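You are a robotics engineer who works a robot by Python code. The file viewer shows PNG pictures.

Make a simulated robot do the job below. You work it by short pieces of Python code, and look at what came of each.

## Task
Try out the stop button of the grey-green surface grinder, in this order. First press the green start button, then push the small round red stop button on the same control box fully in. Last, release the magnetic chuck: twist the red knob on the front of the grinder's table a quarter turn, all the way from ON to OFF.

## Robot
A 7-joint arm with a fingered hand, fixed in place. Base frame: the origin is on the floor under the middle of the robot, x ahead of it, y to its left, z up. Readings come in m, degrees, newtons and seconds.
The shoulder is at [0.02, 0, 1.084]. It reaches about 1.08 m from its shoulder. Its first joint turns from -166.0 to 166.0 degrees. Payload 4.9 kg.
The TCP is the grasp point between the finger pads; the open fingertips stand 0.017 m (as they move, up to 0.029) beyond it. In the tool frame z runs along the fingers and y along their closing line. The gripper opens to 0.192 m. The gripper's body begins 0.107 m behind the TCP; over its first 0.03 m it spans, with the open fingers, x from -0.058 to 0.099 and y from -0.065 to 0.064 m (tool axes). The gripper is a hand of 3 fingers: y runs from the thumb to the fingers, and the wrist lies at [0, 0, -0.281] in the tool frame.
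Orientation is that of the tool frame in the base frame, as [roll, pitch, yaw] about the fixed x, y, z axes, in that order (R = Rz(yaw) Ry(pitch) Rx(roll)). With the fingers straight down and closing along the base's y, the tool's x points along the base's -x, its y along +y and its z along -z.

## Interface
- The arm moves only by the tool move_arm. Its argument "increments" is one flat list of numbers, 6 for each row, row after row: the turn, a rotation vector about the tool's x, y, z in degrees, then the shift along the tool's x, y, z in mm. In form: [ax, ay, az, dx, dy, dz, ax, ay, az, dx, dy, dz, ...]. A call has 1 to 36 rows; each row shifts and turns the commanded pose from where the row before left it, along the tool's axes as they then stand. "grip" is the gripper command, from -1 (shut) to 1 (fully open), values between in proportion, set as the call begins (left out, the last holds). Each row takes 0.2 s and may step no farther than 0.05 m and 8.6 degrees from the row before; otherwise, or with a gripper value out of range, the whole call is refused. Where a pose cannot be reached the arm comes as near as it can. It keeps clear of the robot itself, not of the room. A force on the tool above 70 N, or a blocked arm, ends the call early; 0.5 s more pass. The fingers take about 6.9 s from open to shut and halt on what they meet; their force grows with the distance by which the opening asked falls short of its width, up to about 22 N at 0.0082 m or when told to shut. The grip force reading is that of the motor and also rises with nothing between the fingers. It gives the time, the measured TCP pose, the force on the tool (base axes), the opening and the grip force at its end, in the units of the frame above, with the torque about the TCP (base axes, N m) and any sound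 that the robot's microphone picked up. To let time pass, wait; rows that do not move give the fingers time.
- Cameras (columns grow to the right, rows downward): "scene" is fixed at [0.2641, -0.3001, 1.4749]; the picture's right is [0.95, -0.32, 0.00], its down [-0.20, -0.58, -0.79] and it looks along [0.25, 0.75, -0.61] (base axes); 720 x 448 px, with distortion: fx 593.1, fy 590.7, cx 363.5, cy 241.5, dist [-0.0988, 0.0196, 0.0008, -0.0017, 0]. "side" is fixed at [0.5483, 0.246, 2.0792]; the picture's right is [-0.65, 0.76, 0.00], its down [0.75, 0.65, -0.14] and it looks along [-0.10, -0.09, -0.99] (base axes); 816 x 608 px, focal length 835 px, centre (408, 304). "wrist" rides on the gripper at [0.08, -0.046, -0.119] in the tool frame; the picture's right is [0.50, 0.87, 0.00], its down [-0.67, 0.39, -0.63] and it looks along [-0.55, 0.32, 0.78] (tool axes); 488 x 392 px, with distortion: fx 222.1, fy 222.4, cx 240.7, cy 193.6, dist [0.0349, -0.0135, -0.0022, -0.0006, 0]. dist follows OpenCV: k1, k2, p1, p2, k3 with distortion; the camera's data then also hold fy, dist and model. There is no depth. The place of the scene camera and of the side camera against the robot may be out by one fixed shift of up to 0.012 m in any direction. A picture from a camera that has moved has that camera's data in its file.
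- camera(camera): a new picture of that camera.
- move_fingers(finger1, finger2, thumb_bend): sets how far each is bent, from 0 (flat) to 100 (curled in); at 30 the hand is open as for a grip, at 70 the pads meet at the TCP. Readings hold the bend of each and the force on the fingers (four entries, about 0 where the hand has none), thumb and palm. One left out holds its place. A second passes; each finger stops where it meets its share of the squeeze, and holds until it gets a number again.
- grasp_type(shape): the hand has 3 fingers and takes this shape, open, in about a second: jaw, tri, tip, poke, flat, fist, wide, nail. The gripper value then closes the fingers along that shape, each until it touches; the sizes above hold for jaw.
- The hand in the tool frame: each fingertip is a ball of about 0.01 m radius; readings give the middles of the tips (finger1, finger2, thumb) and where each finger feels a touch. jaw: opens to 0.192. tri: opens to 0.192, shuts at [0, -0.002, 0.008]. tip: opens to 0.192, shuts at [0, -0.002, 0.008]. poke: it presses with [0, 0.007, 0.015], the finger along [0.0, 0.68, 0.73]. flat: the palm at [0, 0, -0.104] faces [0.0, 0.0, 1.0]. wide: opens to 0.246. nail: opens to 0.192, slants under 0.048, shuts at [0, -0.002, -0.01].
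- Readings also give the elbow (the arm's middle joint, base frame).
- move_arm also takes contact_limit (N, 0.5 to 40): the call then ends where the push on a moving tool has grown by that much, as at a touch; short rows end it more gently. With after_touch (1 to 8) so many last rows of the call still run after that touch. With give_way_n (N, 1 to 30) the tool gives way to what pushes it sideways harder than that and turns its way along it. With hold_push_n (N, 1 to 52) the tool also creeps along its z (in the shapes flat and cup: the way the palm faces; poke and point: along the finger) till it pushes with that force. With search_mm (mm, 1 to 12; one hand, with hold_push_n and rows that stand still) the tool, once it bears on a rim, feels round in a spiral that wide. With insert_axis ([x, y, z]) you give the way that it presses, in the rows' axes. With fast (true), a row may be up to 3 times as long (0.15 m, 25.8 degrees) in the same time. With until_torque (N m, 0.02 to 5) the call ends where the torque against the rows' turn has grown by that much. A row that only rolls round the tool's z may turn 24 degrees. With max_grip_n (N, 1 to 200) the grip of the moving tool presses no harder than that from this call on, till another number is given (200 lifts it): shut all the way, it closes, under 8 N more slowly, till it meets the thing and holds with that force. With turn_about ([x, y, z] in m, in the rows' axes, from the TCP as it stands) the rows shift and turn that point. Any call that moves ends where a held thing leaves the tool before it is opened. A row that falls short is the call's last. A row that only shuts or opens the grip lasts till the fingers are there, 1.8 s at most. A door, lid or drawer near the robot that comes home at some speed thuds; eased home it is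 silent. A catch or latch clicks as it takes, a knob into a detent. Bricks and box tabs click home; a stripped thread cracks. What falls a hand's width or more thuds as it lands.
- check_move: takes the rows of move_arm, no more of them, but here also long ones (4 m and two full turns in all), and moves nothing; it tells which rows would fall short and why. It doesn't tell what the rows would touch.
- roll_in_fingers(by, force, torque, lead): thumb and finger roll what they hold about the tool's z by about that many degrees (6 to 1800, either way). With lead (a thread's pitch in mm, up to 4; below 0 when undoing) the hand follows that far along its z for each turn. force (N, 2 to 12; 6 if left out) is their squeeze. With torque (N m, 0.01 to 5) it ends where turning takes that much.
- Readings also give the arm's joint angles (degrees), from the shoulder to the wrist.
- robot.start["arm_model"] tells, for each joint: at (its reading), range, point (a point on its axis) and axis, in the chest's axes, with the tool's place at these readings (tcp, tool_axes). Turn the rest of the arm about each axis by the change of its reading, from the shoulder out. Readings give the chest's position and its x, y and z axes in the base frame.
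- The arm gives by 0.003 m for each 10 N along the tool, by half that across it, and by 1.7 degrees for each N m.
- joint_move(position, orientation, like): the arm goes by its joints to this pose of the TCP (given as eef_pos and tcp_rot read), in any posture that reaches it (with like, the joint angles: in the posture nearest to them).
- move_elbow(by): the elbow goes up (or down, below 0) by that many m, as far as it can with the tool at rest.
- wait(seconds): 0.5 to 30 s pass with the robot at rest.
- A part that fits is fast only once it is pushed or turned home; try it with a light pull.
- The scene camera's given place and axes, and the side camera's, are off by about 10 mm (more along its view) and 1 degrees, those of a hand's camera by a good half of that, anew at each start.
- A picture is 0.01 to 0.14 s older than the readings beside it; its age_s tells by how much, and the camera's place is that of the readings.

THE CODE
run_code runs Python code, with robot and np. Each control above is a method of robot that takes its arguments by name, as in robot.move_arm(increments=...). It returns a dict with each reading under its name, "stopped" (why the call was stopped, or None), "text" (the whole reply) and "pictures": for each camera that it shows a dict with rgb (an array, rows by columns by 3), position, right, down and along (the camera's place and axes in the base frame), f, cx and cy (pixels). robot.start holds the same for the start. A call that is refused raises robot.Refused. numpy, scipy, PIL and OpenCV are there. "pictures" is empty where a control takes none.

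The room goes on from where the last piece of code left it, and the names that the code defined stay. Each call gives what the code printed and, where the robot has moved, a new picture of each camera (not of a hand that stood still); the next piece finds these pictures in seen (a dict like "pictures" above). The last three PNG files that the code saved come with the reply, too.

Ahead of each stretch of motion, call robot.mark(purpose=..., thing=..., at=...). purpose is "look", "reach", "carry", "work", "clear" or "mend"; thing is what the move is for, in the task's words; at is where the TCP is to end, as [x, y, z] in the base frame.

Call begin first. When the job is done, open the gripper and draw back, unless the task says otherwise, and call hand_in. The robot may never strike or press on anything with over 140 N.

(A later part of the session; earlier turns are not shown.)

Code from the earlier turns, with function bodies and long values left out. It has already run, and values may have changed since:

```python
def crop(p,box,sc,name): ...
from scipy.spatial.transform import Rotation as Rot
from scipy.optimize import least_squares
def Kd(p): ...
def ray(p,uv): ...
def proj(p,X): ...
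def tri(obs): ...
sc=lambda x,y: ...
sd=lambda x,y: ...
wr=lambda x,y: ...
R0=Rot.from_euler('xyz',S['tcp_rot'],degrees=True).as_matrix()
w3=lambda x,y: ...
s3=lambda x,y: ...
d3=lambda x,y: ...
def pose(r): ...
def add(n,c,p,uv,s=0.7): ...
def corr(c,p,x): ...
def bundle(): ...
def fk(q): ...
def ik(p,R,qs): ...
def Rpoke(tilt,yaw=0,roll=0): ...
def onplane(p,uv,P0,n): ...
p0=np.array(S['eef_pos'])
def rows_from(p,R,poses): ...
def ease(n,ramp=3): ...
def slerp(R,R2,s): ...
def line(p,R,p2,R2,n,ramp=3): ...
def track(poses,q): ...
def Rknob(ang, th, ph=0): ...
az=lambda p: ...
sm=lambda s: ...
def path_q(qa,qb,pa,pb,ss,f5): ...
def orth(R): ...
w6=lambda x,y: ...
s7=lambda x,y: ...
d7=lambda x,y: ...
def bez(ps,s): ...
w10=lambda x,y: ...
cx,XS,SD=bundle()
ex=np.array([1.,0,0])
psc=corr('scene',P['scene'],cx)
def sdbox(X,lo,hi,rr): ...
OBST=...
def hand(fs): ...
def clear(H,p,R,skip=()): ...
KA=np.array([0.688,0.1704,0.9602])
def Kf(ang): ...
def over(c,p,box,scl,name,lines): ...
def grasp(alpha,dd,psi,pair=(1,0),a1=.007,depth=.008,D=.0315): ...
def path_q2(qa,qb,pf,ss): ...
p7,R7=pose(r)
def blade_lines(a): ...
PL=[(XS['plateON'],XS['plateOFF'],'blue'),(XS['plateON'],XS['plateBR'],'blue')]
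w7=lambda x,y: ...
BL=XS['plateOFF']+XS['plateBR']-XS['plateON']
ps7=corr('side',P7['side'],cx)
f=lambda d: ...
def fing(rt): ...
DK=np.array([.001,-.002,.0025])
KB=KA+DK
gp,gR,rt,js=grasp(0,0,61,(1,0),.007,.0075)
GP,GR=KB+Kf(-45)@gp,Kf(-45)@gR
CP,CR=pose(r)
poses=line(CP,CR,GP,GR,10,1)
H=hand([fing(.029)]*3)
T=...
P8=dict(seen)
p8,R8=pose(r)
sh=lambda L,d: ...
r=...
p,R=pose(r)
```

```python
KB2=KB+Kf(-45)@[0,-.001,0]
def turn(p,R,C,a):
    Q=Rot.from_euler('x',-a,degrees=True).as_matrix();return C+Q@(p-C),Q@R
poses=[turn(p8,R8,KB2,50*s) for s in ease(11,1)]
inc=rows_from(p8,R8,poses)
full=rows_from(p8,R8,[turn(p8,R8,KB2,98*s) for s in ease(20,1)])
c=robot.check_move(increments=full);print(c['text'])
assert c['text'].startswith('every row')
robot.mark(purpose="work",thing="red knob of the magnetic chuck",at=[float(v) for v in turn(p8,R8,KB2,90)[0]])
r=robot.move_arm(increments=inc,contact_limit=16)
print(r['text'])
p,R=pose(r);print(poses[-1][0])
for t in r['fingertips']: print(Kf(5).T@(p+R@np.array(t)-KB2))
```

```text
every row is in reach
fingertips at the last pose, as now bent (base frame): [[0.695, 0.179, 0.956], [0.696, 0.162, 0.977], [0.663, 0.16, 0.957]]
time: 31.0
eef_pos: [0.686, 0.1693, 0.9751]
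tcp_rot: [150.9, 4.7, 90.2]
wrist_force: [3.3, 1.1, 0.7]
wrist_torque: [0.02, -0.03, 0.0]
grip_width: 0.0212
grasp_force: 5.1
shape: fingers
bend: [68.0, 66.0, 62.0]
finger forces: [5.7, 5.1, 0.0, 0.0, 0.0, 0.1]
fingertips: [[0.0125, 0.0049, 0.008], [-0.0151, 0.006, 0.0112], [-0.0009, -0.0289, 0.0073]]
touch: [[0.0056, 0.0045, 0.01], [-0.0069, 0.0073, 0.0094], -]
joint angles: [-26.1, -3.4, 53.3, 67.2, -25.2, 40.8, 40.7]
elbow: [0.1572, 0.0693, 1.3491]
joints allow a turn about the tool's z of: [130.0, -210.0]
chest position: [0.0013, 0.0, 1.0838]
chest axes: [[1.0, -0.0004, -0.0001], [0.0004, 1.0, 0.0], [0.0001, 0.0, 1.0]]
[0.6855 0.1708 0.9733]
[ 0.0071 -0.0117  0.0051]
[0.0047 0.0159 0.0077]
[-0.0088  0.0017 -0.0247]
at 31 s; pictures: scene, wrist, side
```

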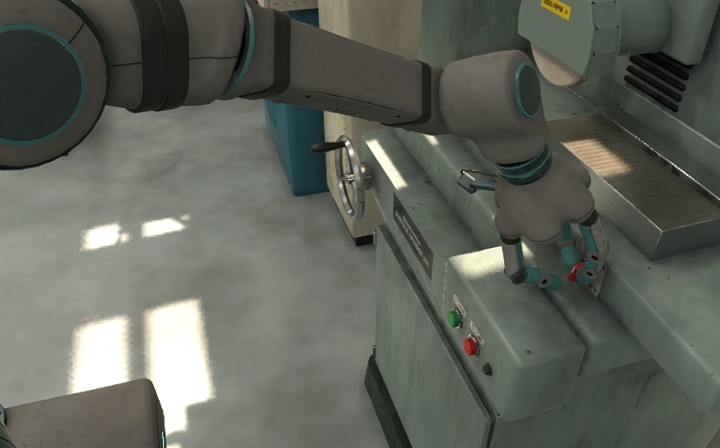

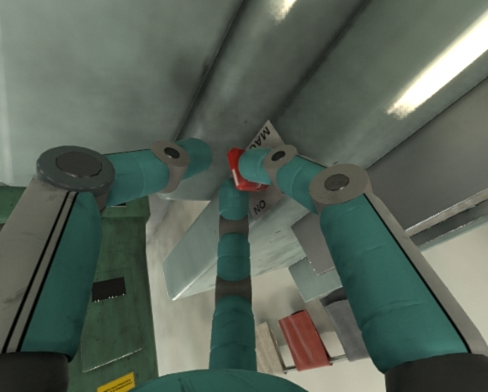

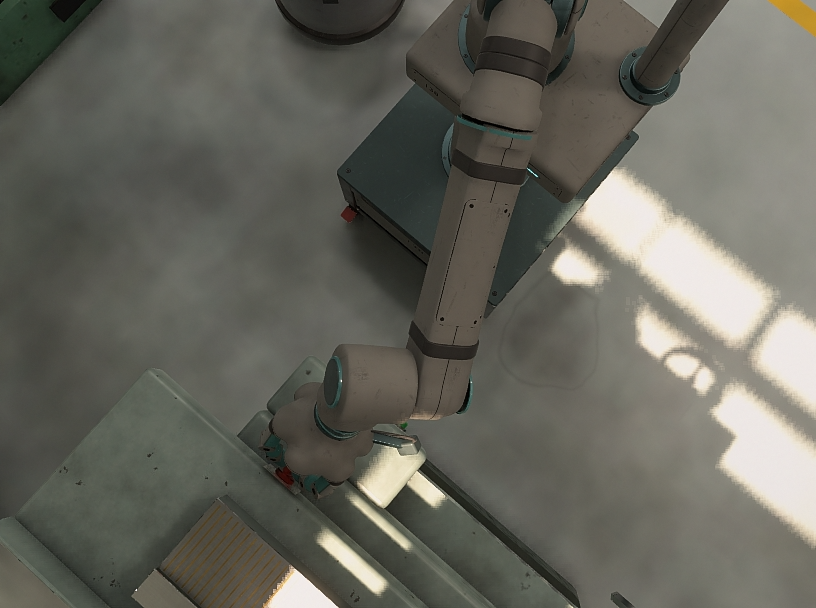

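```python
P9=dict(seen);r9=r;p9,R9=pose(r)
over('wrist',P9['wrist'],(190,110,310,230),9,'a.png',sh(blade_lines(5)+[(BL,XS['plateBR'],'blue'),(BL,XS['plateOFF'],'blue')]+PL,DK))
crop(P9['scene'],(440,150,630,310),6,'b.png')
X=p9+R9@np.array([.085,-.049,-.125]);print('cam',X,(proj(psc,X)+.5-(440,150))*6)
```

```text
cam [0.5821 0.2606 1.0532] [213.0936 244.3966]
at 31 s; pictures: a.png, b.png
```

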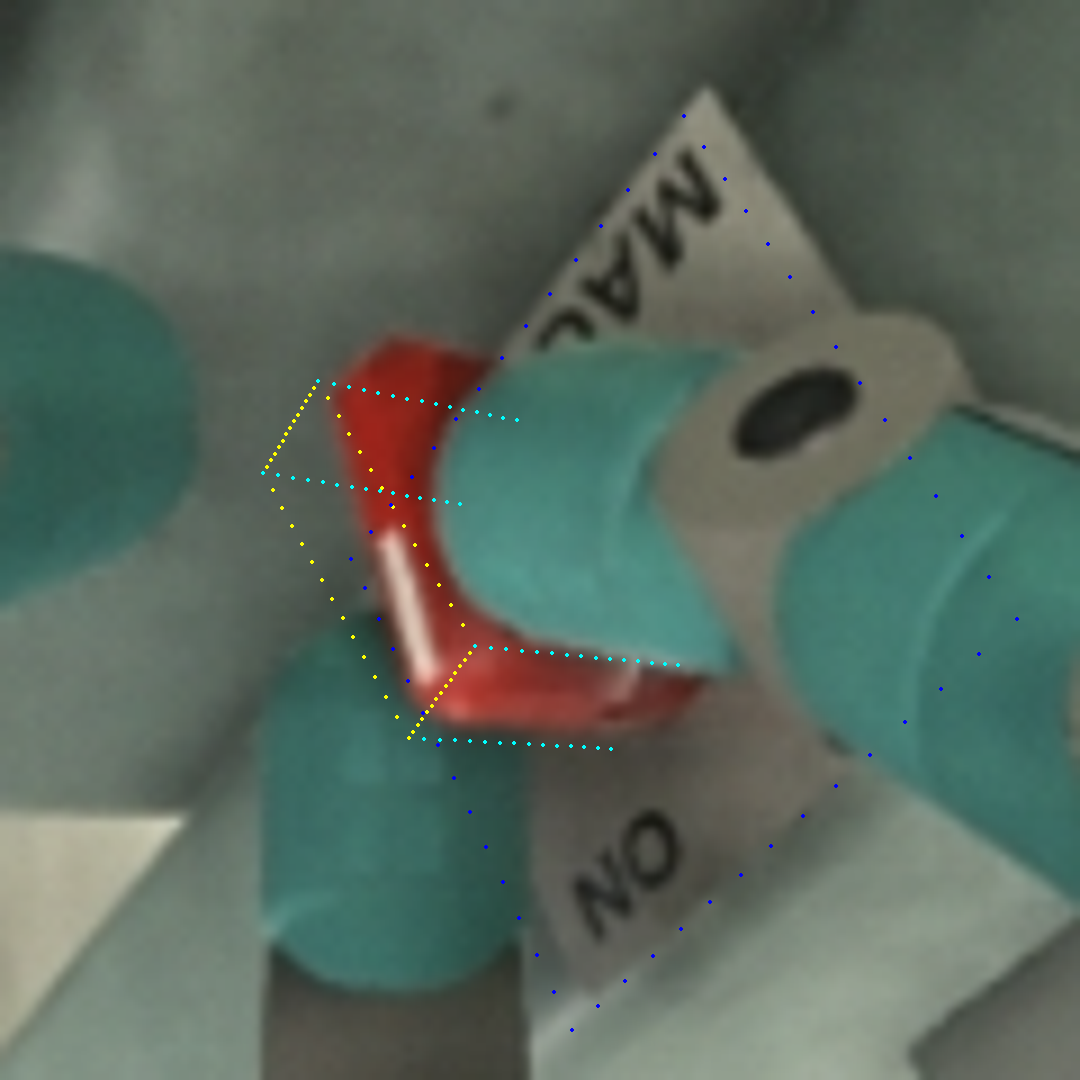

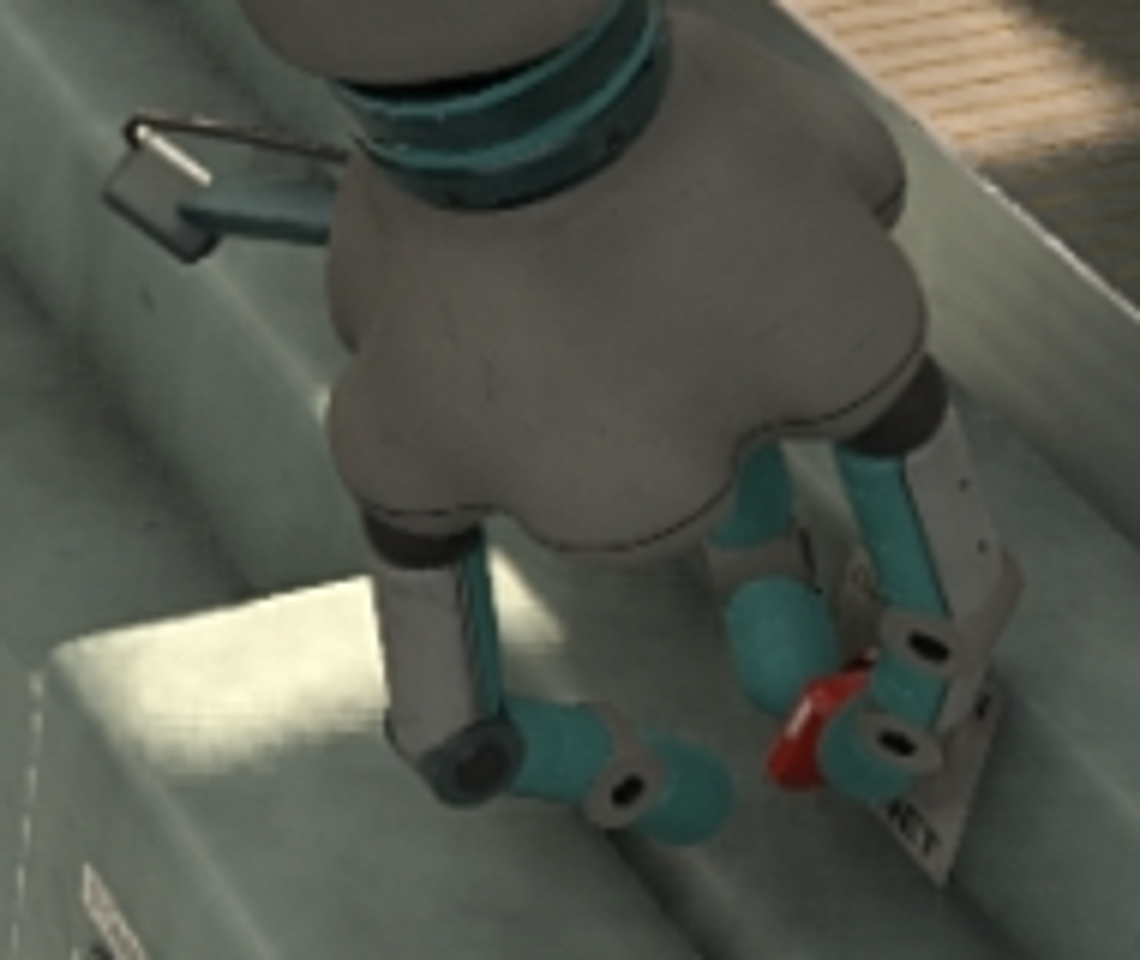

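```python
pw9=corr('wrist',P9['wrist'],cx)
w9=lambda x,y:np.array((190+x/9-.5,110+y/9-.5));s6=lambda x,y:np.array((440+x/6-.5,150+y/6-.5))
def ang(p,a,b,x=.688):
    A=onplane(p,a,np.array([x,0,0]),ex);B=onplane(p,b,np.array([x,0,0]),ex);return A,B,np.degrees(np.arctan2((B-A)[1],(B-A)[2]))
print(ang(pw9,w9(388,532),w9(428,683),.690));print(ang(psc,s6(787,742),s6(810,697)))
print('check at ON',ang(corr('wrist',P8['wrist'],cx),(180+430/8-.5,115+460/8-.5),(180+490/8-.5,115+568/8-.5),.690))
# camera body in tool frame
A=np.zeros((3,3));b=np.zeros(3)
for pc,uv,(p,R) in[(ps7,(210+772/6-.5,310+255/6-.5),(p7,R7)),(psc,s6(165,200),(p9,R9)),(psc,(220+183/5-.5,45/5-.5),(p0,R0))]:
    o,v=ray(pc,uv);o=R.T@(o-p);v=R.T@v;M=np.eye(3)-np.outer(v,v);A+=M;b+=M@o
CAMB=np.linalg.solve(A,b);print(CAMB)
H=hand([fing(.015),fing(.016),fing(.029)])
al=np.array([-.55,.32,.78])
H=(np.vstack([H[0][:-1],CAMB+al*.008,CAMB-al*.008]),np.append(H[1][:-1],[.017,.017]),H[2]+['cam'])
def parts(H,p,R):
    X=p+H[0]@R.T;out={}
    for k,o in OBST.items():
        d=sdbox(X,*o)-H[1]
        for n,v in zip(H[2],d):
            if v<.02: out[(n,k)]=min(out.get((n,k),99),round(v*1000))
    return out
pm=p9+R9@np.mean(r['fingertips'][:2],0)
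for dpsi in(0,6,12):
  for a in(45,55,60,65):
    Q=Rot.from_rotvec(R9[:,0]*np.radians(dpsi)).as_matrix()
    p,R=turn(pm+Q@(p9-pm),Q@R9,KB2,a-5);print(dpsi,a,parts(H,p-DK,R))
```

```text
(array([0.69  , 0.1708, 0.9625]), array([0.69  , 0.168 , 0.9748]), np.float64(-12.881581876822699))
(array([0.688 , 0.1709, 0.9591]), array([0.688 , 0.1678, 0.9745]), np.float64(-11.27513046785262))
check at ON (array([0.69  , 0.1688, 0.9642]), array([0.69  , 0.1599, 0.9727]), np.float64(-46.432590937636654))
[ 0.0885 -0.0532 -0.1384]
0 45 {('f0l2', 'saddle'): 17, ('f2l2', 'saddle'): 15, ('f0l0', 'table'): 18, ('f0l1', 'table'): 12, ('f0l2', 'table'): 11, ('f1l1', 'table'): 18, ('f1l2', 'table'): 10}
0 55 {('cam', 'box'): 17, ('f0l0', 'saddle'): 18, ('f0l1', 'saddle'): 14, ('f0l2', 'saddle'): 15, ('f2l2', 'saddle'): 16, ('f0l0', 'table'): 18, ('f0l1', 'table'): 12, ('f0l2', 'table'): 11, ('f1l1', 'table'): 17, ('f1l2', 'table'): 10}
0 60 {('cam', 'box'): 5, ('f0l0', 'saddle'): 11, ('f0l1', 'saddle'): 10, ('f0l2', 'saddle'): 12, ('f2l2', 'saddle'): 17, ('f0l0', 'table'): 18, ('f0l1', 'table'): 12, ('f0l2', 'table'): 11, ('f1l1', 'table'): 17, ('f1l2', 'table'): 10}
0 65 {('cam', 'box'): -6, ('f0l0', 'saddle'): 3, ('f0l1', 'saddle'): 4, ('f0l2', 'saddle'): 8, ('f2l2', 'saddle'): 18, ('f0l0', 'table'): 18, ('f0l1', 'table'): 12, ('f0l2', 'table'): 11, ('f1l1', 'table'): 16, ('f1l2', 'table'): 10}
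6 45 {('f0l2', 'saddle'): 17, ('f2l2', 'saddle'): 17, ('f0l0', 'table'): 11, ('f0l1', 'table'): 9, ('f0l2', 'table'): 10, ('f1l1', 'table'): 16, ('f1l2', 'table'): 10}
6 55 {('f0l0', 'saddle'): 18, ('f0l1', 'saddle'): 14, ('f0l2', 'saddle'): 15, ('f2l2', 'saddle'): 18, ('f0l0', 'table'): 11, ('f0l1', 'table'): 9, ('f0l2', 'table'): 10, ('f1l1', 'table'): 15, ('f1l2', 'table'): 10}
6 60 {('cam', 'box'): 15, ('f0l0', 'saddle'): 11, ('f0l1', 'saddle'): 11, ('f0l2', 'saddle'): 12, ('f2l2', 'saddle'): 19, ('f0l0', 'table'): 11, ('f0l1', 'table'): 9, ('f0l2', 'table'): 10, ('f1l1', 'table'): 14, ('f1l2', 'table'): 10}
6 65 {('cam', 'box'): 4, ('f0l0', 'saddle'): 4, ('f0l1', 'saddle'): 5, ('f0l2', 'saddle'): 8, ('f2l2', 'saddle'): 19, ('f0l0', 'table'): 11, ('f0l1', 'table'): 9, ('f0l2', 'table'): 10, ('f1l1', 'table'): 14, ('f1l2', 'table'): 10}
12 45 {('f0l2', 'saddle'): 17, ('f0l0', 'table'): 5, ('f0l1', 'table'): 6, ('f0l2', 'table'): 8, ('f1l1', 'table'): 13, ('f1l2', 'table'): 9}
12 55 {('f0l0', 'saddle'): 18, ('f0l1', 'saddle'): 14, ('f0l2', 'saddle'): 15, ('f0l0', 'table'): 5, ('f0l1', 'table'): 6, ('f0l2', 'table'): 8, ('f1l1', 'table'): 13, ('f1l2', 'table'): 9}
12 60 {('f0l0', 'saddle'): 11, ('f0l1', 'saddle'): 10, ('f0l2', 'saddle'): 12, ('f0l0', 'table'): 5, ('f0l1', 'table'): 6, ('f0l2', 'table'): 8, ('f1l1', 'table'): 12, ('f1l2', 'table'): 9, ('body', 'table'): 15}
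12 65 {('cam', 'box'): 14, ('f0l0', 'saddle'): 3, ('f0l1', 'saddle'): 4, ('f0l2', 'saddle'): 8, ('f0l0', 'table'): 5, ('f0l1', 'table'): 6, ('f0l2', 'table'): 8, ('f1l1', 'table'): 11, ('f1l2', 'table'): 9, ('body', 'table'): 9}
at 31 s; pictures: none, as the robot has not moved
```

```python
pc0,Rc0=poses[-1]
pmc=pc0+Rc0@np.mean(r['fingertips'][:2],0)
def second(s,A=55):
    Q=Rot.from_rotvec(Rc0[:,0]*np.radians(7*min(1,s))).as_matrix()
    p=pmc+Q@(pc0-pmc)+Kf(5)@np.array([0,-.0015,.001])*min(1,2*s)
    return turn(p,Q@Rc0,KB2,A*s)
poses2=[second(s) for s in ease(14,2)]
print([clear(H,p-DK,R) for p,R in poses2[-4:]])
inc=rows_from(pc0,Rc0,poses2)
c=robot.check_move(increments=inc);print(c['text'])
assert c['text'].startswith('every row')
robot.mark(purpose="work",thing="red knob of the magnetic chuck",at=[float(v) for v in poses2[-1][0]])
r=robot.move_arm(increments=inc,contact_limit=14,until_torque=0.3)
print(r['text'])
p,R=pose(r);print(poses2[-1][0])
for t in r['fingertips']: print(Kf(45).T@(p+R@np.array(t)-KB2))
```

```text
[(0.0088, 'table', 'f0l1'), (0.0086, 'table', 'f0l1'), (0.0081, 'saddle', 'f0l1'), (0.0069, 'saddle', 'f0l1')]
every row is in reach
fingertips at the last pose, as now bent (base frame): [[0.696, 0.18, 0.954], [0.697, 0.165, 0.976], [0.663, 0.164, 0.959]]
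time: 34.2
eef_pos: [0.6861, 0.182, 0.9668]
tcp_rot: [158.2, 59.8, 90.6]
wrist_force: [0.4, 5.8, 0.7]
wrist_torque: [0.04, -0.06, 0.05]
grip_width: 0.0222
grasp_force: 8.7
shape: fingers
bend: [69.0, 65.0, 62.0]
finger forces: [10.6, 7.1, 0.1, 0.0, 0.1, 0.0]
fingertips: [[0.0106, 0.0072, 0.008], [-0.0151, 0.0053, 0.0127], [-0.0009, -0.0289, 0.0073]]
touch: [[0.0031, 0.0076, 0.0122], [-0.0088, 0.0067, 0.0086], -]
joint angles: [-38.8, 32.7, 42.8, 47.2, -59.7, 85.4, 46.9]
elbow: [0.2405, 0.177, 1.2437]
joints allow a turn about the tool's z of: [130.0, -220.0]
chest position: [0.0013, 0.0001, 1.0838]
chest axes: [[1.0, -0.0004, -0.0001], [0.0004, 1.0, -0.0002], [0.0001, 0.0002, 1.0]]
[0.6873 0.1799 0.967 ]
[ 0.0043 -0.0158  0.0067]
[0.0059 0.0103 0.0069]
[-0.0054 -0.0012 -0.0269]
at 34 s; pictures: scene, wrist, side
```

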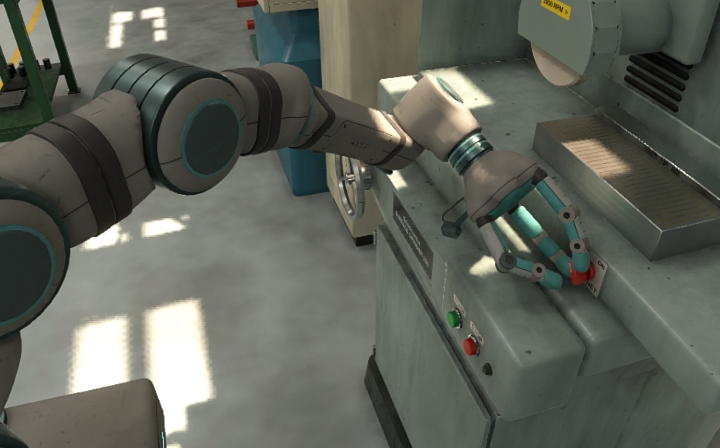

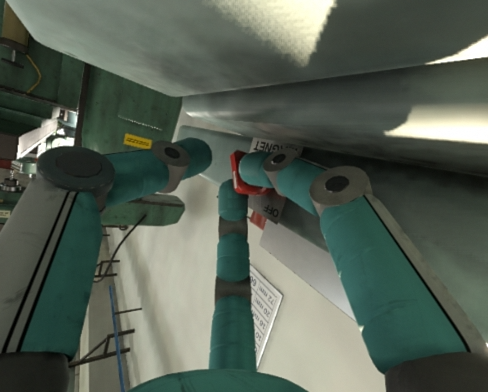

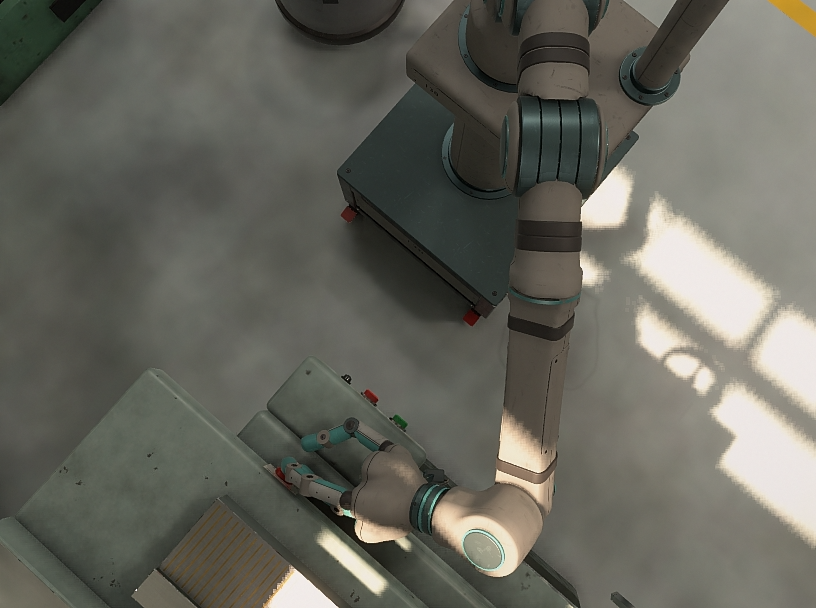

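```python
P10=dict(seen);r10=r;p10,R10=pose(r)
over('wrist',P10['wrist'],(190,120,310,240),9,'a.png',sh(blade_lines(45)+[(BL,XS['plateBR'],'blue'),(BL,XS['plateOFF'],'blue')]+PL,DK))
over('scene',P10['scene'],(545,235,615,305),14,'b.png',blade_lines(45)[::2])
crop(P10['side'],(255,425,345,510),10,'c.png')
```

```text
at 34 s; pictures: a.png, b.png, c.png
```

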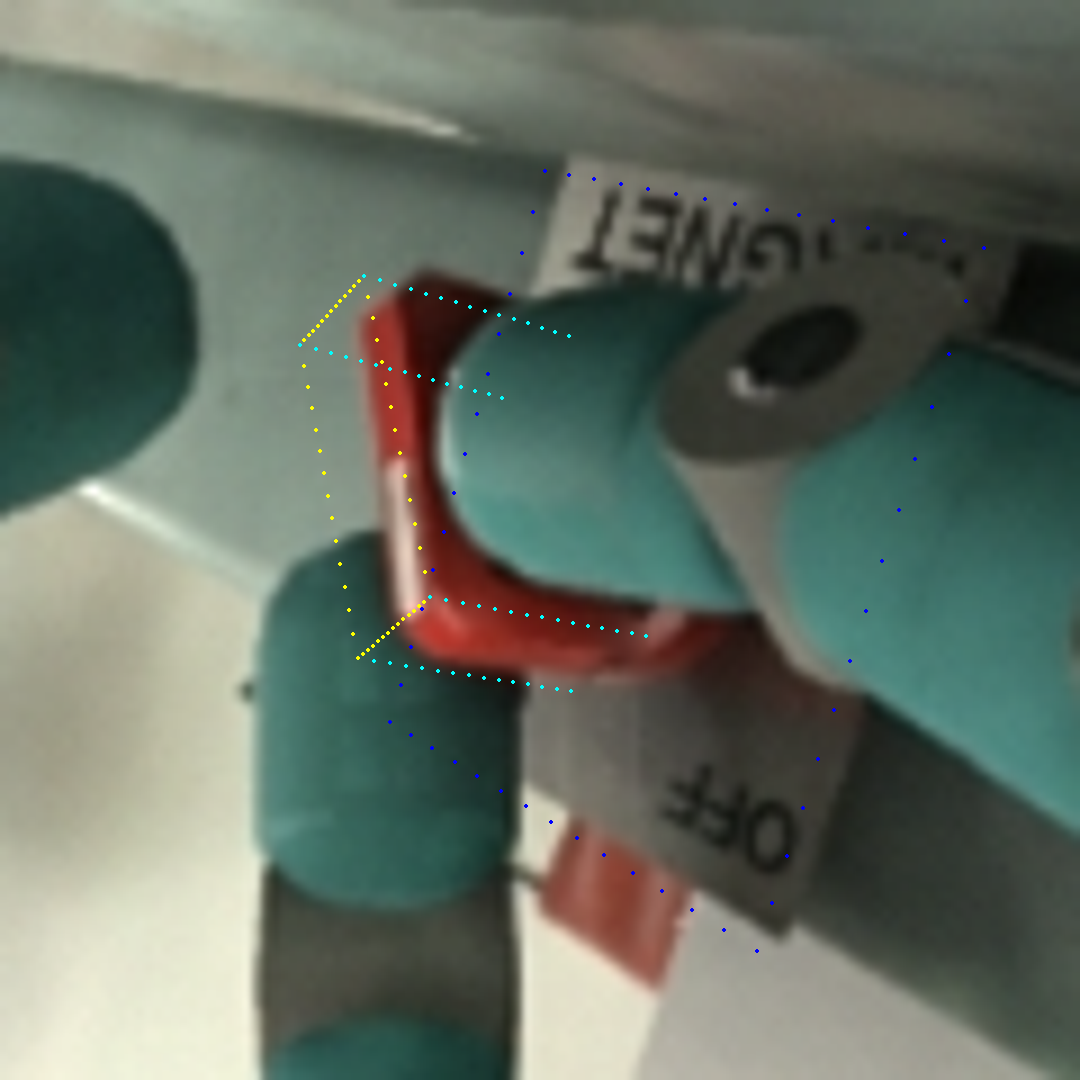

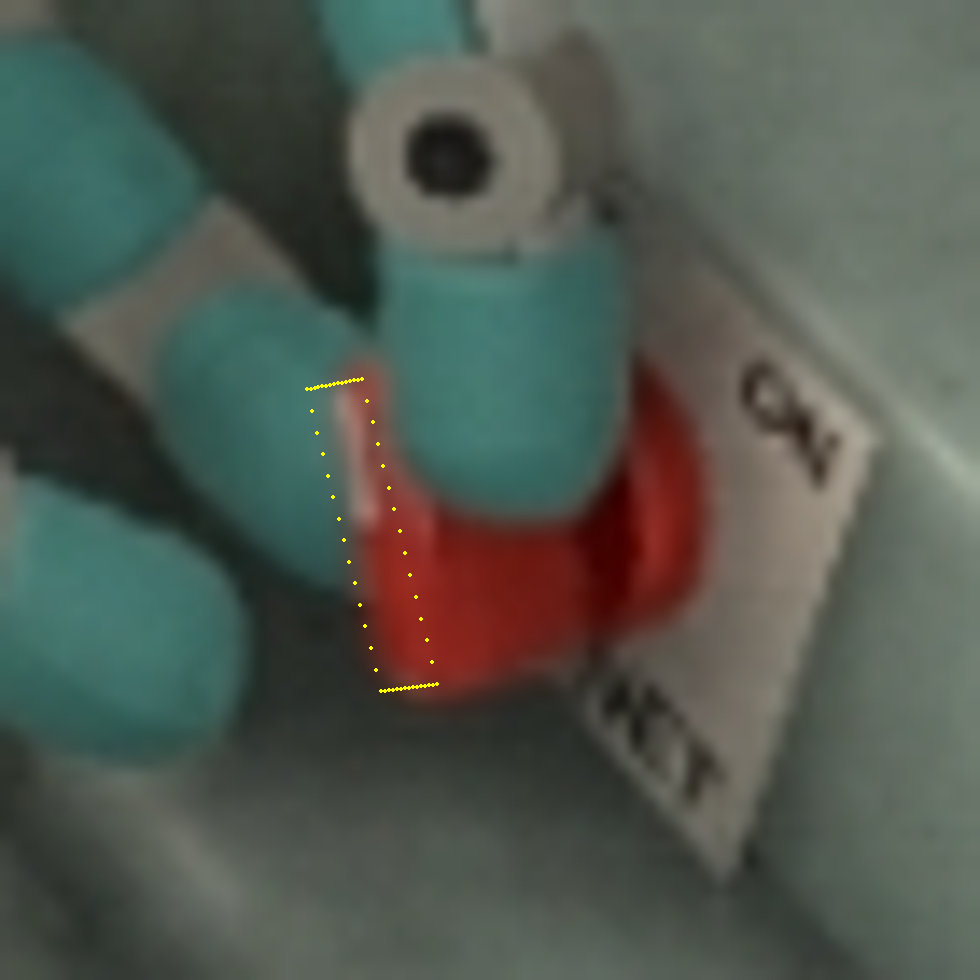

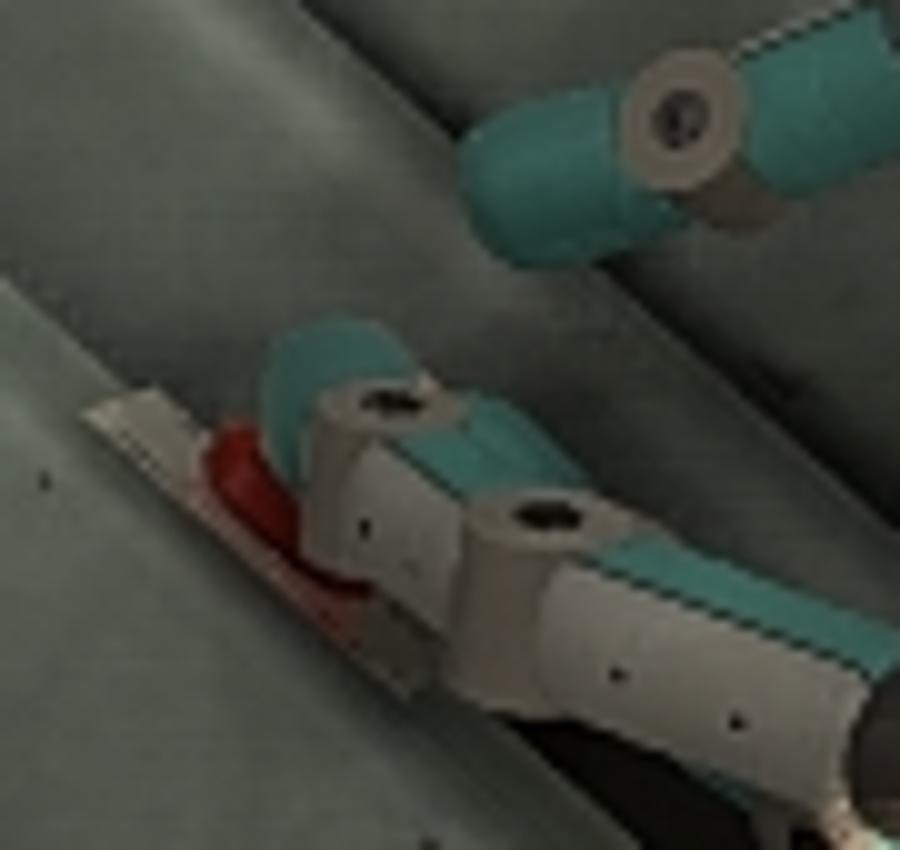

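```python
from scipy.ndimage import map_coordinates
def markline(p,a,b,hw=1.6):
    im=np.asarray(p['rgb']).astype(float);g=np.minimum(im[...,0],im[...,1])
    a=np.array(a,float);b=np.array(b,float)
    for it in range(4):
        d=(b-a)/np.linalg.norm(b-a);n=np.array([-d[1],d[0]]);ts=np.linspace(.12,.88,14);os_=np.linspace(-hw,hw,33);cs=[]
        for t in ts:
            Q=a+(b-a)*t+os_[:,None]*n;v=map_coordinates(g,[Q[:,1],Q[:,0]],order=3)
            w=np.clip(v-(max(v[0],v[-1])*.6+v.max()*.4),0,None);cs.append((w@os_)/max(w.sum(),1e-9))
        k=np.polyfit(ts,cs,1);a,b=a+n*k[1],b+n*(k[0]+k[1])
    return a,b
pw10=corr('wrist',P10['wrist'],cx)
wA=lambda x,y:np.array((190+x/9-.5,120+y/9-.5));sA=lambda x,y:np.array((545+x/14-.5,235+y/14-.5))
a,b=markline(P10['wrist'],wA(394,462),wA(413,610));print('wrist',ang(pw10,a,b,.690))
mw=(a,b)
a,b=markline(P10['scene'],sA(368,522),sA(346,395));print('scene',ang(psc,a,b))
for i in range(3):
    c=robot.camera(camera='scene');pp=c['pictures']['scene'];a,b=markline(pp,sA(368,522),sA(346,395));print('scene',ang(psc,a,b)[2])
a,b=markline(P8['wrist'],(180+430/8-.5,115+460/8-.5),(180+490/8-.5,115+568/8-.5),2.2);print('ON check',ang(corr('wrist',P8['wrist'],cx),a,b,.690))
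ob=[(XS['plateOFF'],wA(787,943)),(BL,wA(1022,240)),(XS['plateBR'],wA(570,157))]
def f(x):
    Q=Rot.from_rotvec(x[3:]).as_matrix()
    return np.concatenate([proj(pw10,KA+Q@(X-KA)+x[:3])-uv for X,uv in ob]+[x[3:]/np.radians(1.5)])
s=least_squares(f,np.zeros(6));print(s.x[:3]*1000,np.degrees(s.x[3:]),s.fun.round(2))
for A in(35,40,45,50):
    Q=Rot.from_rotvec(s.x[3:]).as_matrix()
    u=proj(pw10,[KA+s.x[:3]+Q@Kf(A)@[t,0,0] for t in(.001,.0135)]);print(A,u.round(2).tolist(),(u[1,0]-u[0,0])/(u[1,1]-u[0,1]))
print(mw,(mw[1][0]-mw[0][0])/(mw[1][1]-mw[0][1]))
```

```text
wrist (array([0.69  , 0.1714, 0.9617]), array([0.69  , 0.1789, 0.9713]), np.float64(37.83944899261439))
scene (array([0.688 , 0.1718, 0.9606]), array([0.688 , 0.1792, 0.9702]), np.float64(37.448931491713964))
scene 37.40561573812466
scene 36.7154498970634
scene 37.34083644027546
ON check (array([0.69  , 0.1687, 0.9637]), array([0.69  , 0.1599, 0.9727]), np.float64(-44.29277917335147))
[ 2.3297 -0.2986  1.0104] [ 0.4169 -0.0446 -0.2601] [ 0.02  0.06 -0.08 -0.17  0.08  0.14  0.28 -0.03 -0.17]
35 [[233.11, 171.14], [234.4, 188.32]] 0.07491742086525048
40 [[233.19, 171.09], [235.42, 187.7]] 0.13449142777390022
45 [[233.26, 171.03], [236.43, 186.94]] 0.19958846949085687
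50 [[233.33, 170.96], [237.43, 186.03]] 0.2721703894546619
(array([233.4247, 170.8145]), array([235.2661, 187.2935])) 0.11174662115398505
at 34 s; pictures: none, as the robot has not moved
```

```python
pc1,Rc1=poses2[-1]
poses3=[turn(pc1+np.array([0,.0065,-.001])*s,Rc1,KB2,1.5*s) for s in np.linspace(0,1,7)[1:]]
DK10=np.array([.0023,-.0003,.001])
print(parts(H,p10-DK10,R10));print(parts(H,poses3[-1][0]-DK10,poses3[-1][1]))
robot.mark(purpose="work",thing="red knob of the magnetic chuck",at=[float(v) for v in poses3[-1][0]])
r=robot.move_arm(increments=rows_from(pc1,Rc1,poses3),contact_limit=18)
print(r['text'])
p,R=pose(r);print(poses3[-1][0])
for t in r['fingertips']: print(Kf(45).T@(p+R@np.array(t)-KA-DK10))
def knob_angle(show=True):
    out=[]
    for i in range(3):
        pp=robot.camera(camera='scene')['pictures']['scene']
        u=proj(psc,[KA+Kf(42)@[t,0,0] for t in(.001,.0135)]);a,b=markline(pp,u[0],u[1]);out.append(round(float(ang(psc,a,b)[2]),1))
    over('scene',pp,(545,235,615,305),14,'b.png',blade_lines(45)[::2])
    return out
print(knob_angle())
pp=robot.camera(camera='wrist')['pictures']['wrist'];P11w=pp
over('wrist',pp,(190,120,310,240),9,'a.png',sh(blade_lines(45)+[(BL,XS['plateBR'],'blue'),(BL,XS['plateOFF'],'blue')]+PL,DK10))
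```

```text
{('cam', 'box'): 14, ('f0l0', 'saddle'): 9, ('f0l1', 'saddle'): 8, ('f0l2', 'saddle'): 10, ('f2l2', 'saddle'): 18, ('f0l0', 'table'): 12, ('f0l1', 'table'): 11, ('f0l2', 'table'): 12, ('f1l1', 'table'): 14, ('f1l2', 'table'): 12}
{('cam', 'box'): 13, ('f0l0', 'saddle'): 5, ('f0l1', 'saddle'): 6, ('f0l2', 'saddle'): 8, ('f2l2', 'saddle'): 16, ('f0l0', 'table'): 11, ('f0l1', 'table'): 10, ('f0l2', 'table'): 11, ('f1l1', 'table'): 13, ('f1l2', 'table'): 10}
time: 35.9
eef_pos: [0.6871, 0.1848, 0.9664]
tcp_rot: [158.7, 61.8, 90.8]
wrist_force: [0.3, -2.8, 4.4]
wrist_torque: [-0.05, -0.05, -0.04]
grip_width: 0.021
grasp_force: 4.1
shape: fingers
bend: [70.0, 65.0, 62.0]
finger forces: [1.8, 6.7, 0.0, 0.0, 0.0, 0.0]
fingertips: [[0.0096, 0.0059, 0.0084], [-0.019, 0.005, 0.0114], [-0.0009, -0.0289, 0.0073]]
touch: [[0.0009, 0.0049, 0.0104], [-0.011, 0.0061, 0.0096], -]
joint angles: [-39.1, 35.1, 41.7, 45.9, -60.4, 87.2, 46.3]
elbow: [0.2453, 0.1834, 1.2342]
joints allow a turn about the tool's z of: [130.0, -220.0]
chest position: [0.0012, -0.0001, 1.0838]
chest axes: [[1.0, -0.0004, 0.0], [0.0004, 1.0, 0.0], [0.0, 0.0, 1.0]]
heard: click
[0.6873 0.1865 0.9655]
[ 0.0059 -0.0143  0.0054]
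[0.0112 0.0139 0.0058]
[-0.0025 -0.0006 -0.0273]
[45.1, 45.2, 44.8]
at 36 s; pictures: scene, wrist, side, b.png, a.png
```

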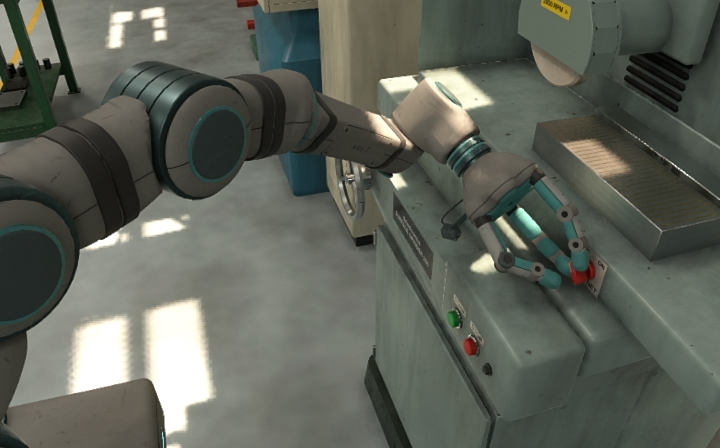

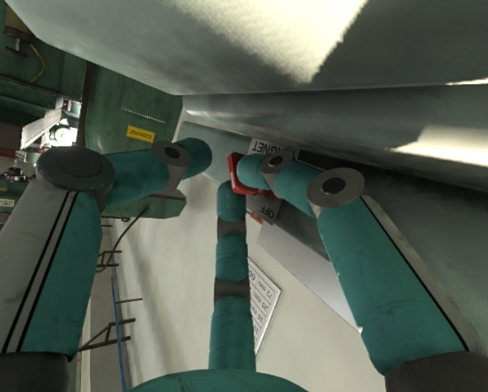

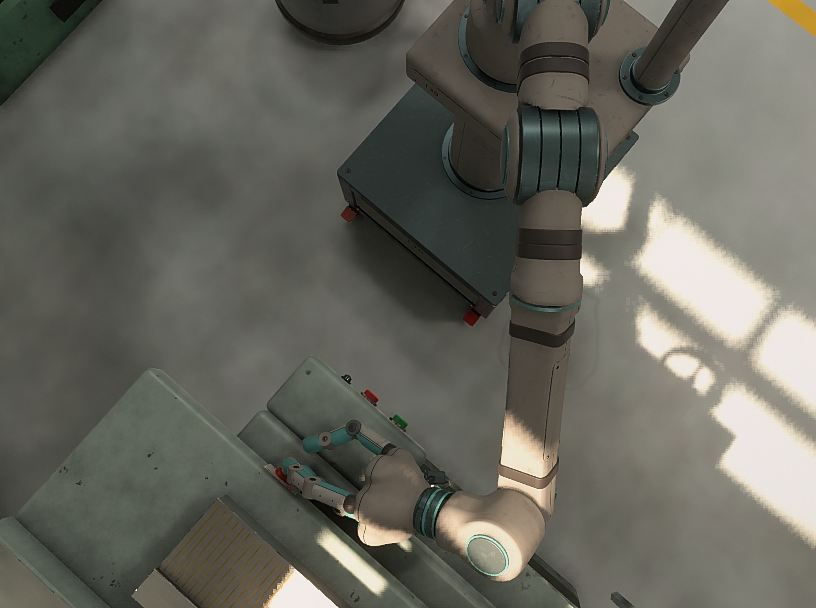

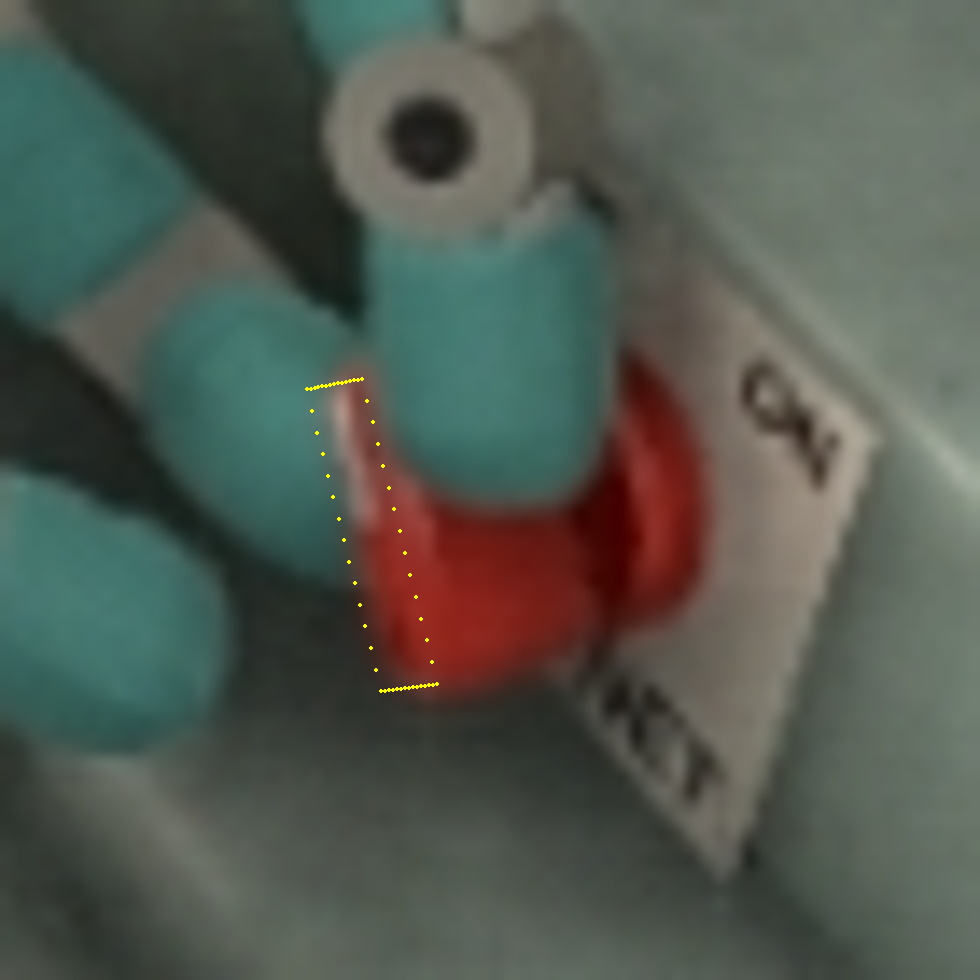

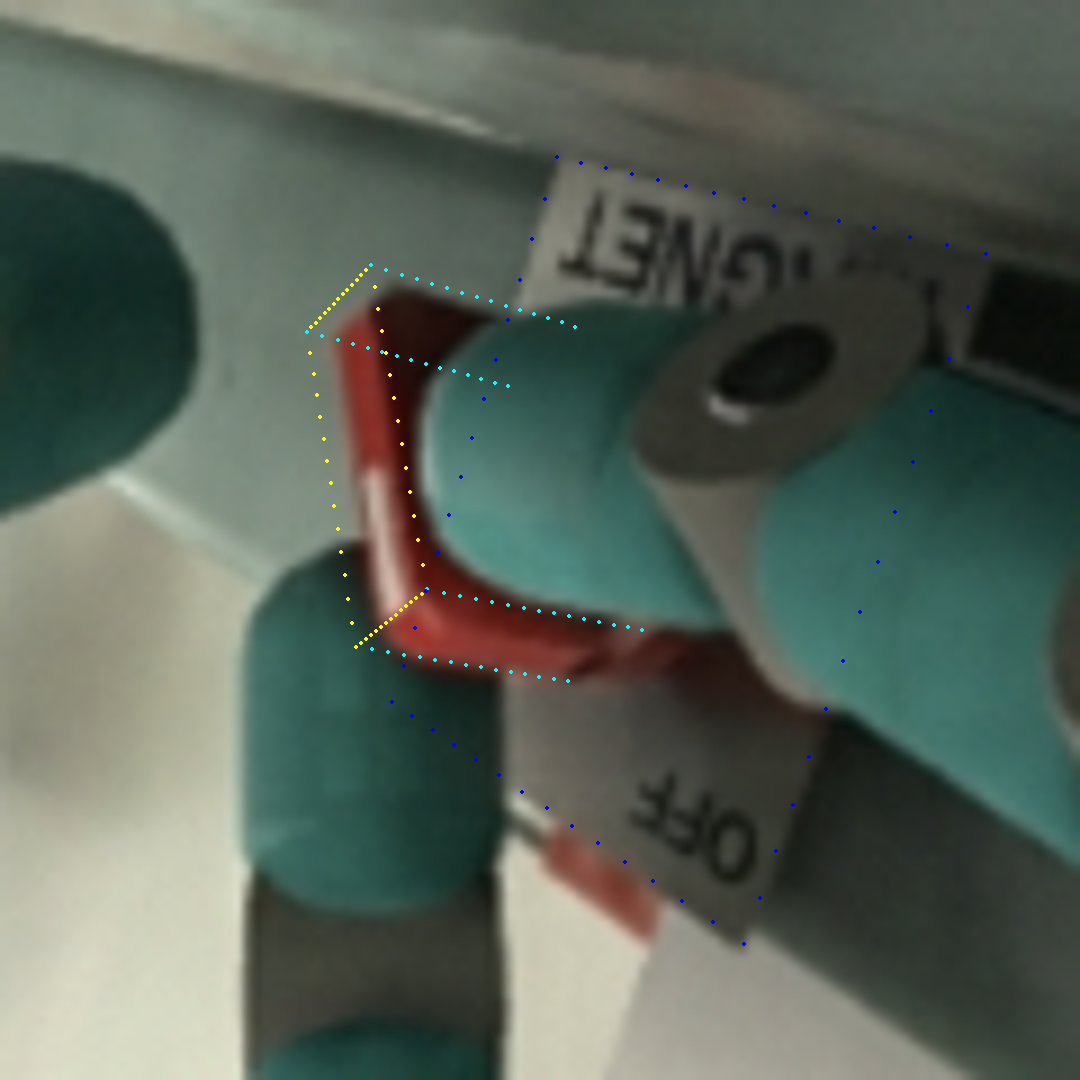

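```python
pc2,Rc2=poses3[-1]
Ho=hand([fing(.016),fing(.029),fing(.029)]);Ho=(np.vstack([Ho[0][:-1],H[0][-2:]]),H[1],H[2])
print(parts(Ho,pc2-DK10,Rc2))
endp=np.array([.555,.23,1.08])
robot.mark(purpose="clear",thing="red knob of the magnetic chuck",at=[float(v) for v in endp])
r=robot.move_fingers(finger1=67.5,finger2=62)
print(r['text'])
p,R=pose(r)
for t in r['fingertips']: print(Kf(45).T@(p+R@np.array(t)-KA-DK10))
print(knob_angle())
```

```text
{('cam', 'box'): 13, ('f0l0', 'saddle'): 5, ('f0l1', 'saddle'): 6, ('f0l2', 'saddle'): 7, ('f2l2', 'saddle'): 16, ('f0l0', 'table'): 11, ('f0l1', 'table'): 9, ('f0l2', 'table'): 11, ('f1l1', 'table'): 16, ('f1l2', 'table'): 4}
time: 37.2
eef_pos: [0.6873, 0.1859, 0.966]
tcp_rot: [159.0, 61.6, 91.1]
wrist_force: [0.2, -0.3, 0.8]
mean force: [-0.16, -0.97, 0.79]
wrist_torque: [0.0, 0.01, 0.02]
grip_width: 0.025
grasp_force: 0.1
shape: fingers
bend: [67.0, 61.0, 62.0]
finger forces: [0.0, 0.0, 0.0, 0.0, 0.0, 0.0]
fingertips: [[0.0138, 0.0083, 0.0082], [-0.0263, 0.0145, 0.0087], [-0.0009, -0.0289, 0.0073]]
joint angles: [-39.2, 35.0, 41.7, 45.9, -60.3, 87.1, 46.3]
elbow: [0.2425, 0.182, 1.2358]
chest position: [0.0013, 0.0, 1.0838]
chest axes: [[1.0, -0.0004, -0.0001], [0.0004, 1.0, -0.0001], [0.0001, 0.0001, 1.0]]
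[ 0.0063 -0.0198  0.0076]
[0.0195 0.018  0.0139]
[-0.002  -0.0017 -0.0271]
[43.1, 43.3, 42.9]
at 37 s; pictures: scene, wrist, side, b.png
```

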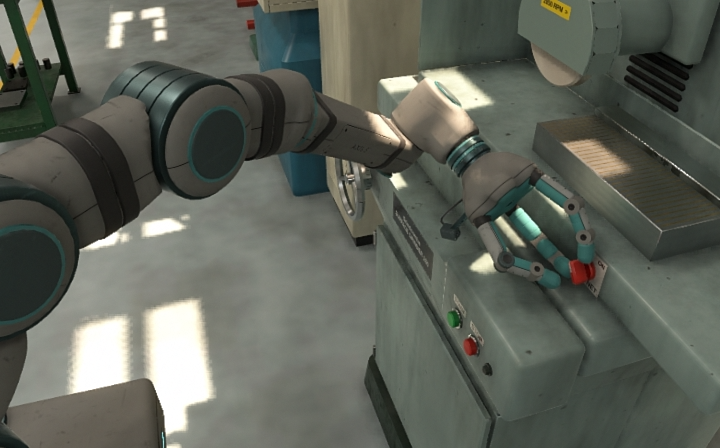

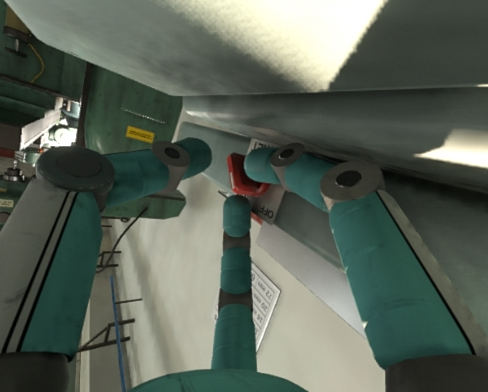

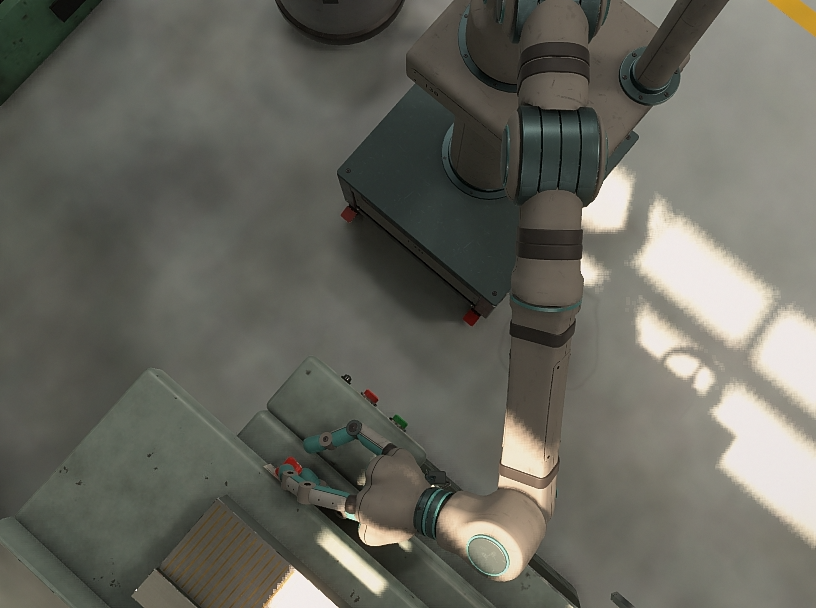

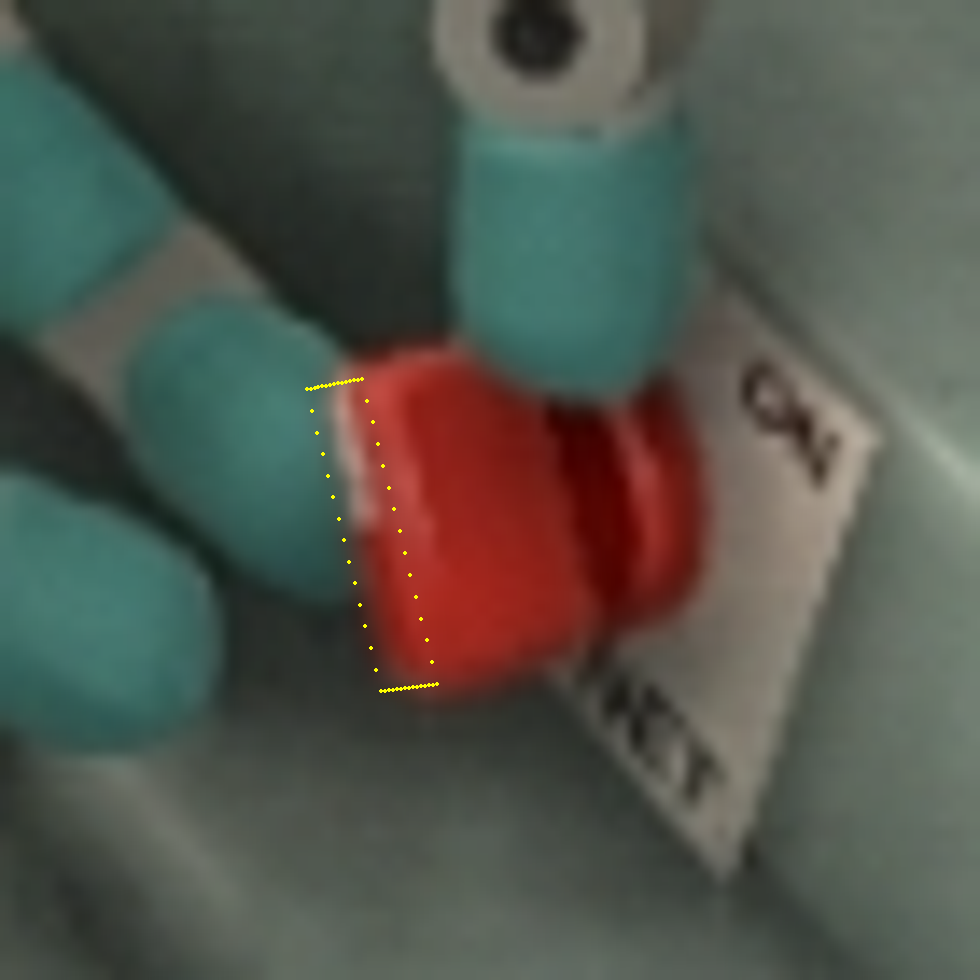

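```python
P12=dict(seen)
over('wrist',P12['wrist'],(190,120,310,240),9,'a.png',sh(blade_lines(45)+[(BL,XS['plateBR'],'blue'),(BL,XS['plateOFF'],'blue')]+PL,DK10))
def edge_angle(pp,y0,y1):
    im=np.asarray(pp['rgb']).astype(float);g=im[...,0]-im[...,1];E=[]
    for y in range(y0,y1):
        row=g[y,218:240];i=np.argmax(row>25);E.append((218+i-1+(25-row[i-1])/(row[i]-row[i-1]),y))
    E=np.array(E);k=np.polyfit(E[:,1],E[:,0],1)
    return ang(corr('wrist',pp,cx),(np.polyval(k,y0),y0),(np.polyval(k,y1),y1),.690)[2]
for nm,pp,a,b in[('37',P10['wrist'],wA(394,462),wA(413,610)),('held',P11w,wA(371,470),wA(398,610)),('free',P12['wrist'],wA(362,470),wA(388,610))]+[('free',robot.camera(camera='wrist')['pictures']['wrist'],wA(362,470),wA(388,610)) for i in range(2)]:
    a,b=markline(pp,a,b,2);print(nm,ang(corr('wrist',pp,cx),a,b,.690),edge_angle(pp,161,171))
```

```text
37 (array([0.69  , 0.1714, 0.9617]), array([0.69  , 0.1789, 0.9713]), np.float64(37.85329216664532)) 39.82962766853516
held (array([0.69  , 0.1722, 0.9621]), array([0.69  , 0.181 , 0.9706]), np.float64(45.75037484146443)) 44.20616439038731
free (array([0.69  , 0.173 , 0.9602]), array([0.69  , 0.1815, 0.9689]), np.float64(44.215523550797116)) 44.67721832732515
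free (array([0.69  , 0.173 , 0.9602]), array([0.69  , 0.1814, 0.9689]), np.float64(44.01767433272434)) 44.882033830521166
free (array([0.69  , 0.173 , 0.9602]), array([0.69  , 0.1814, 0.9689]), np.float64(44.02093268735391)) 45.04301569581007
at 37 s; pictures: a.png
```

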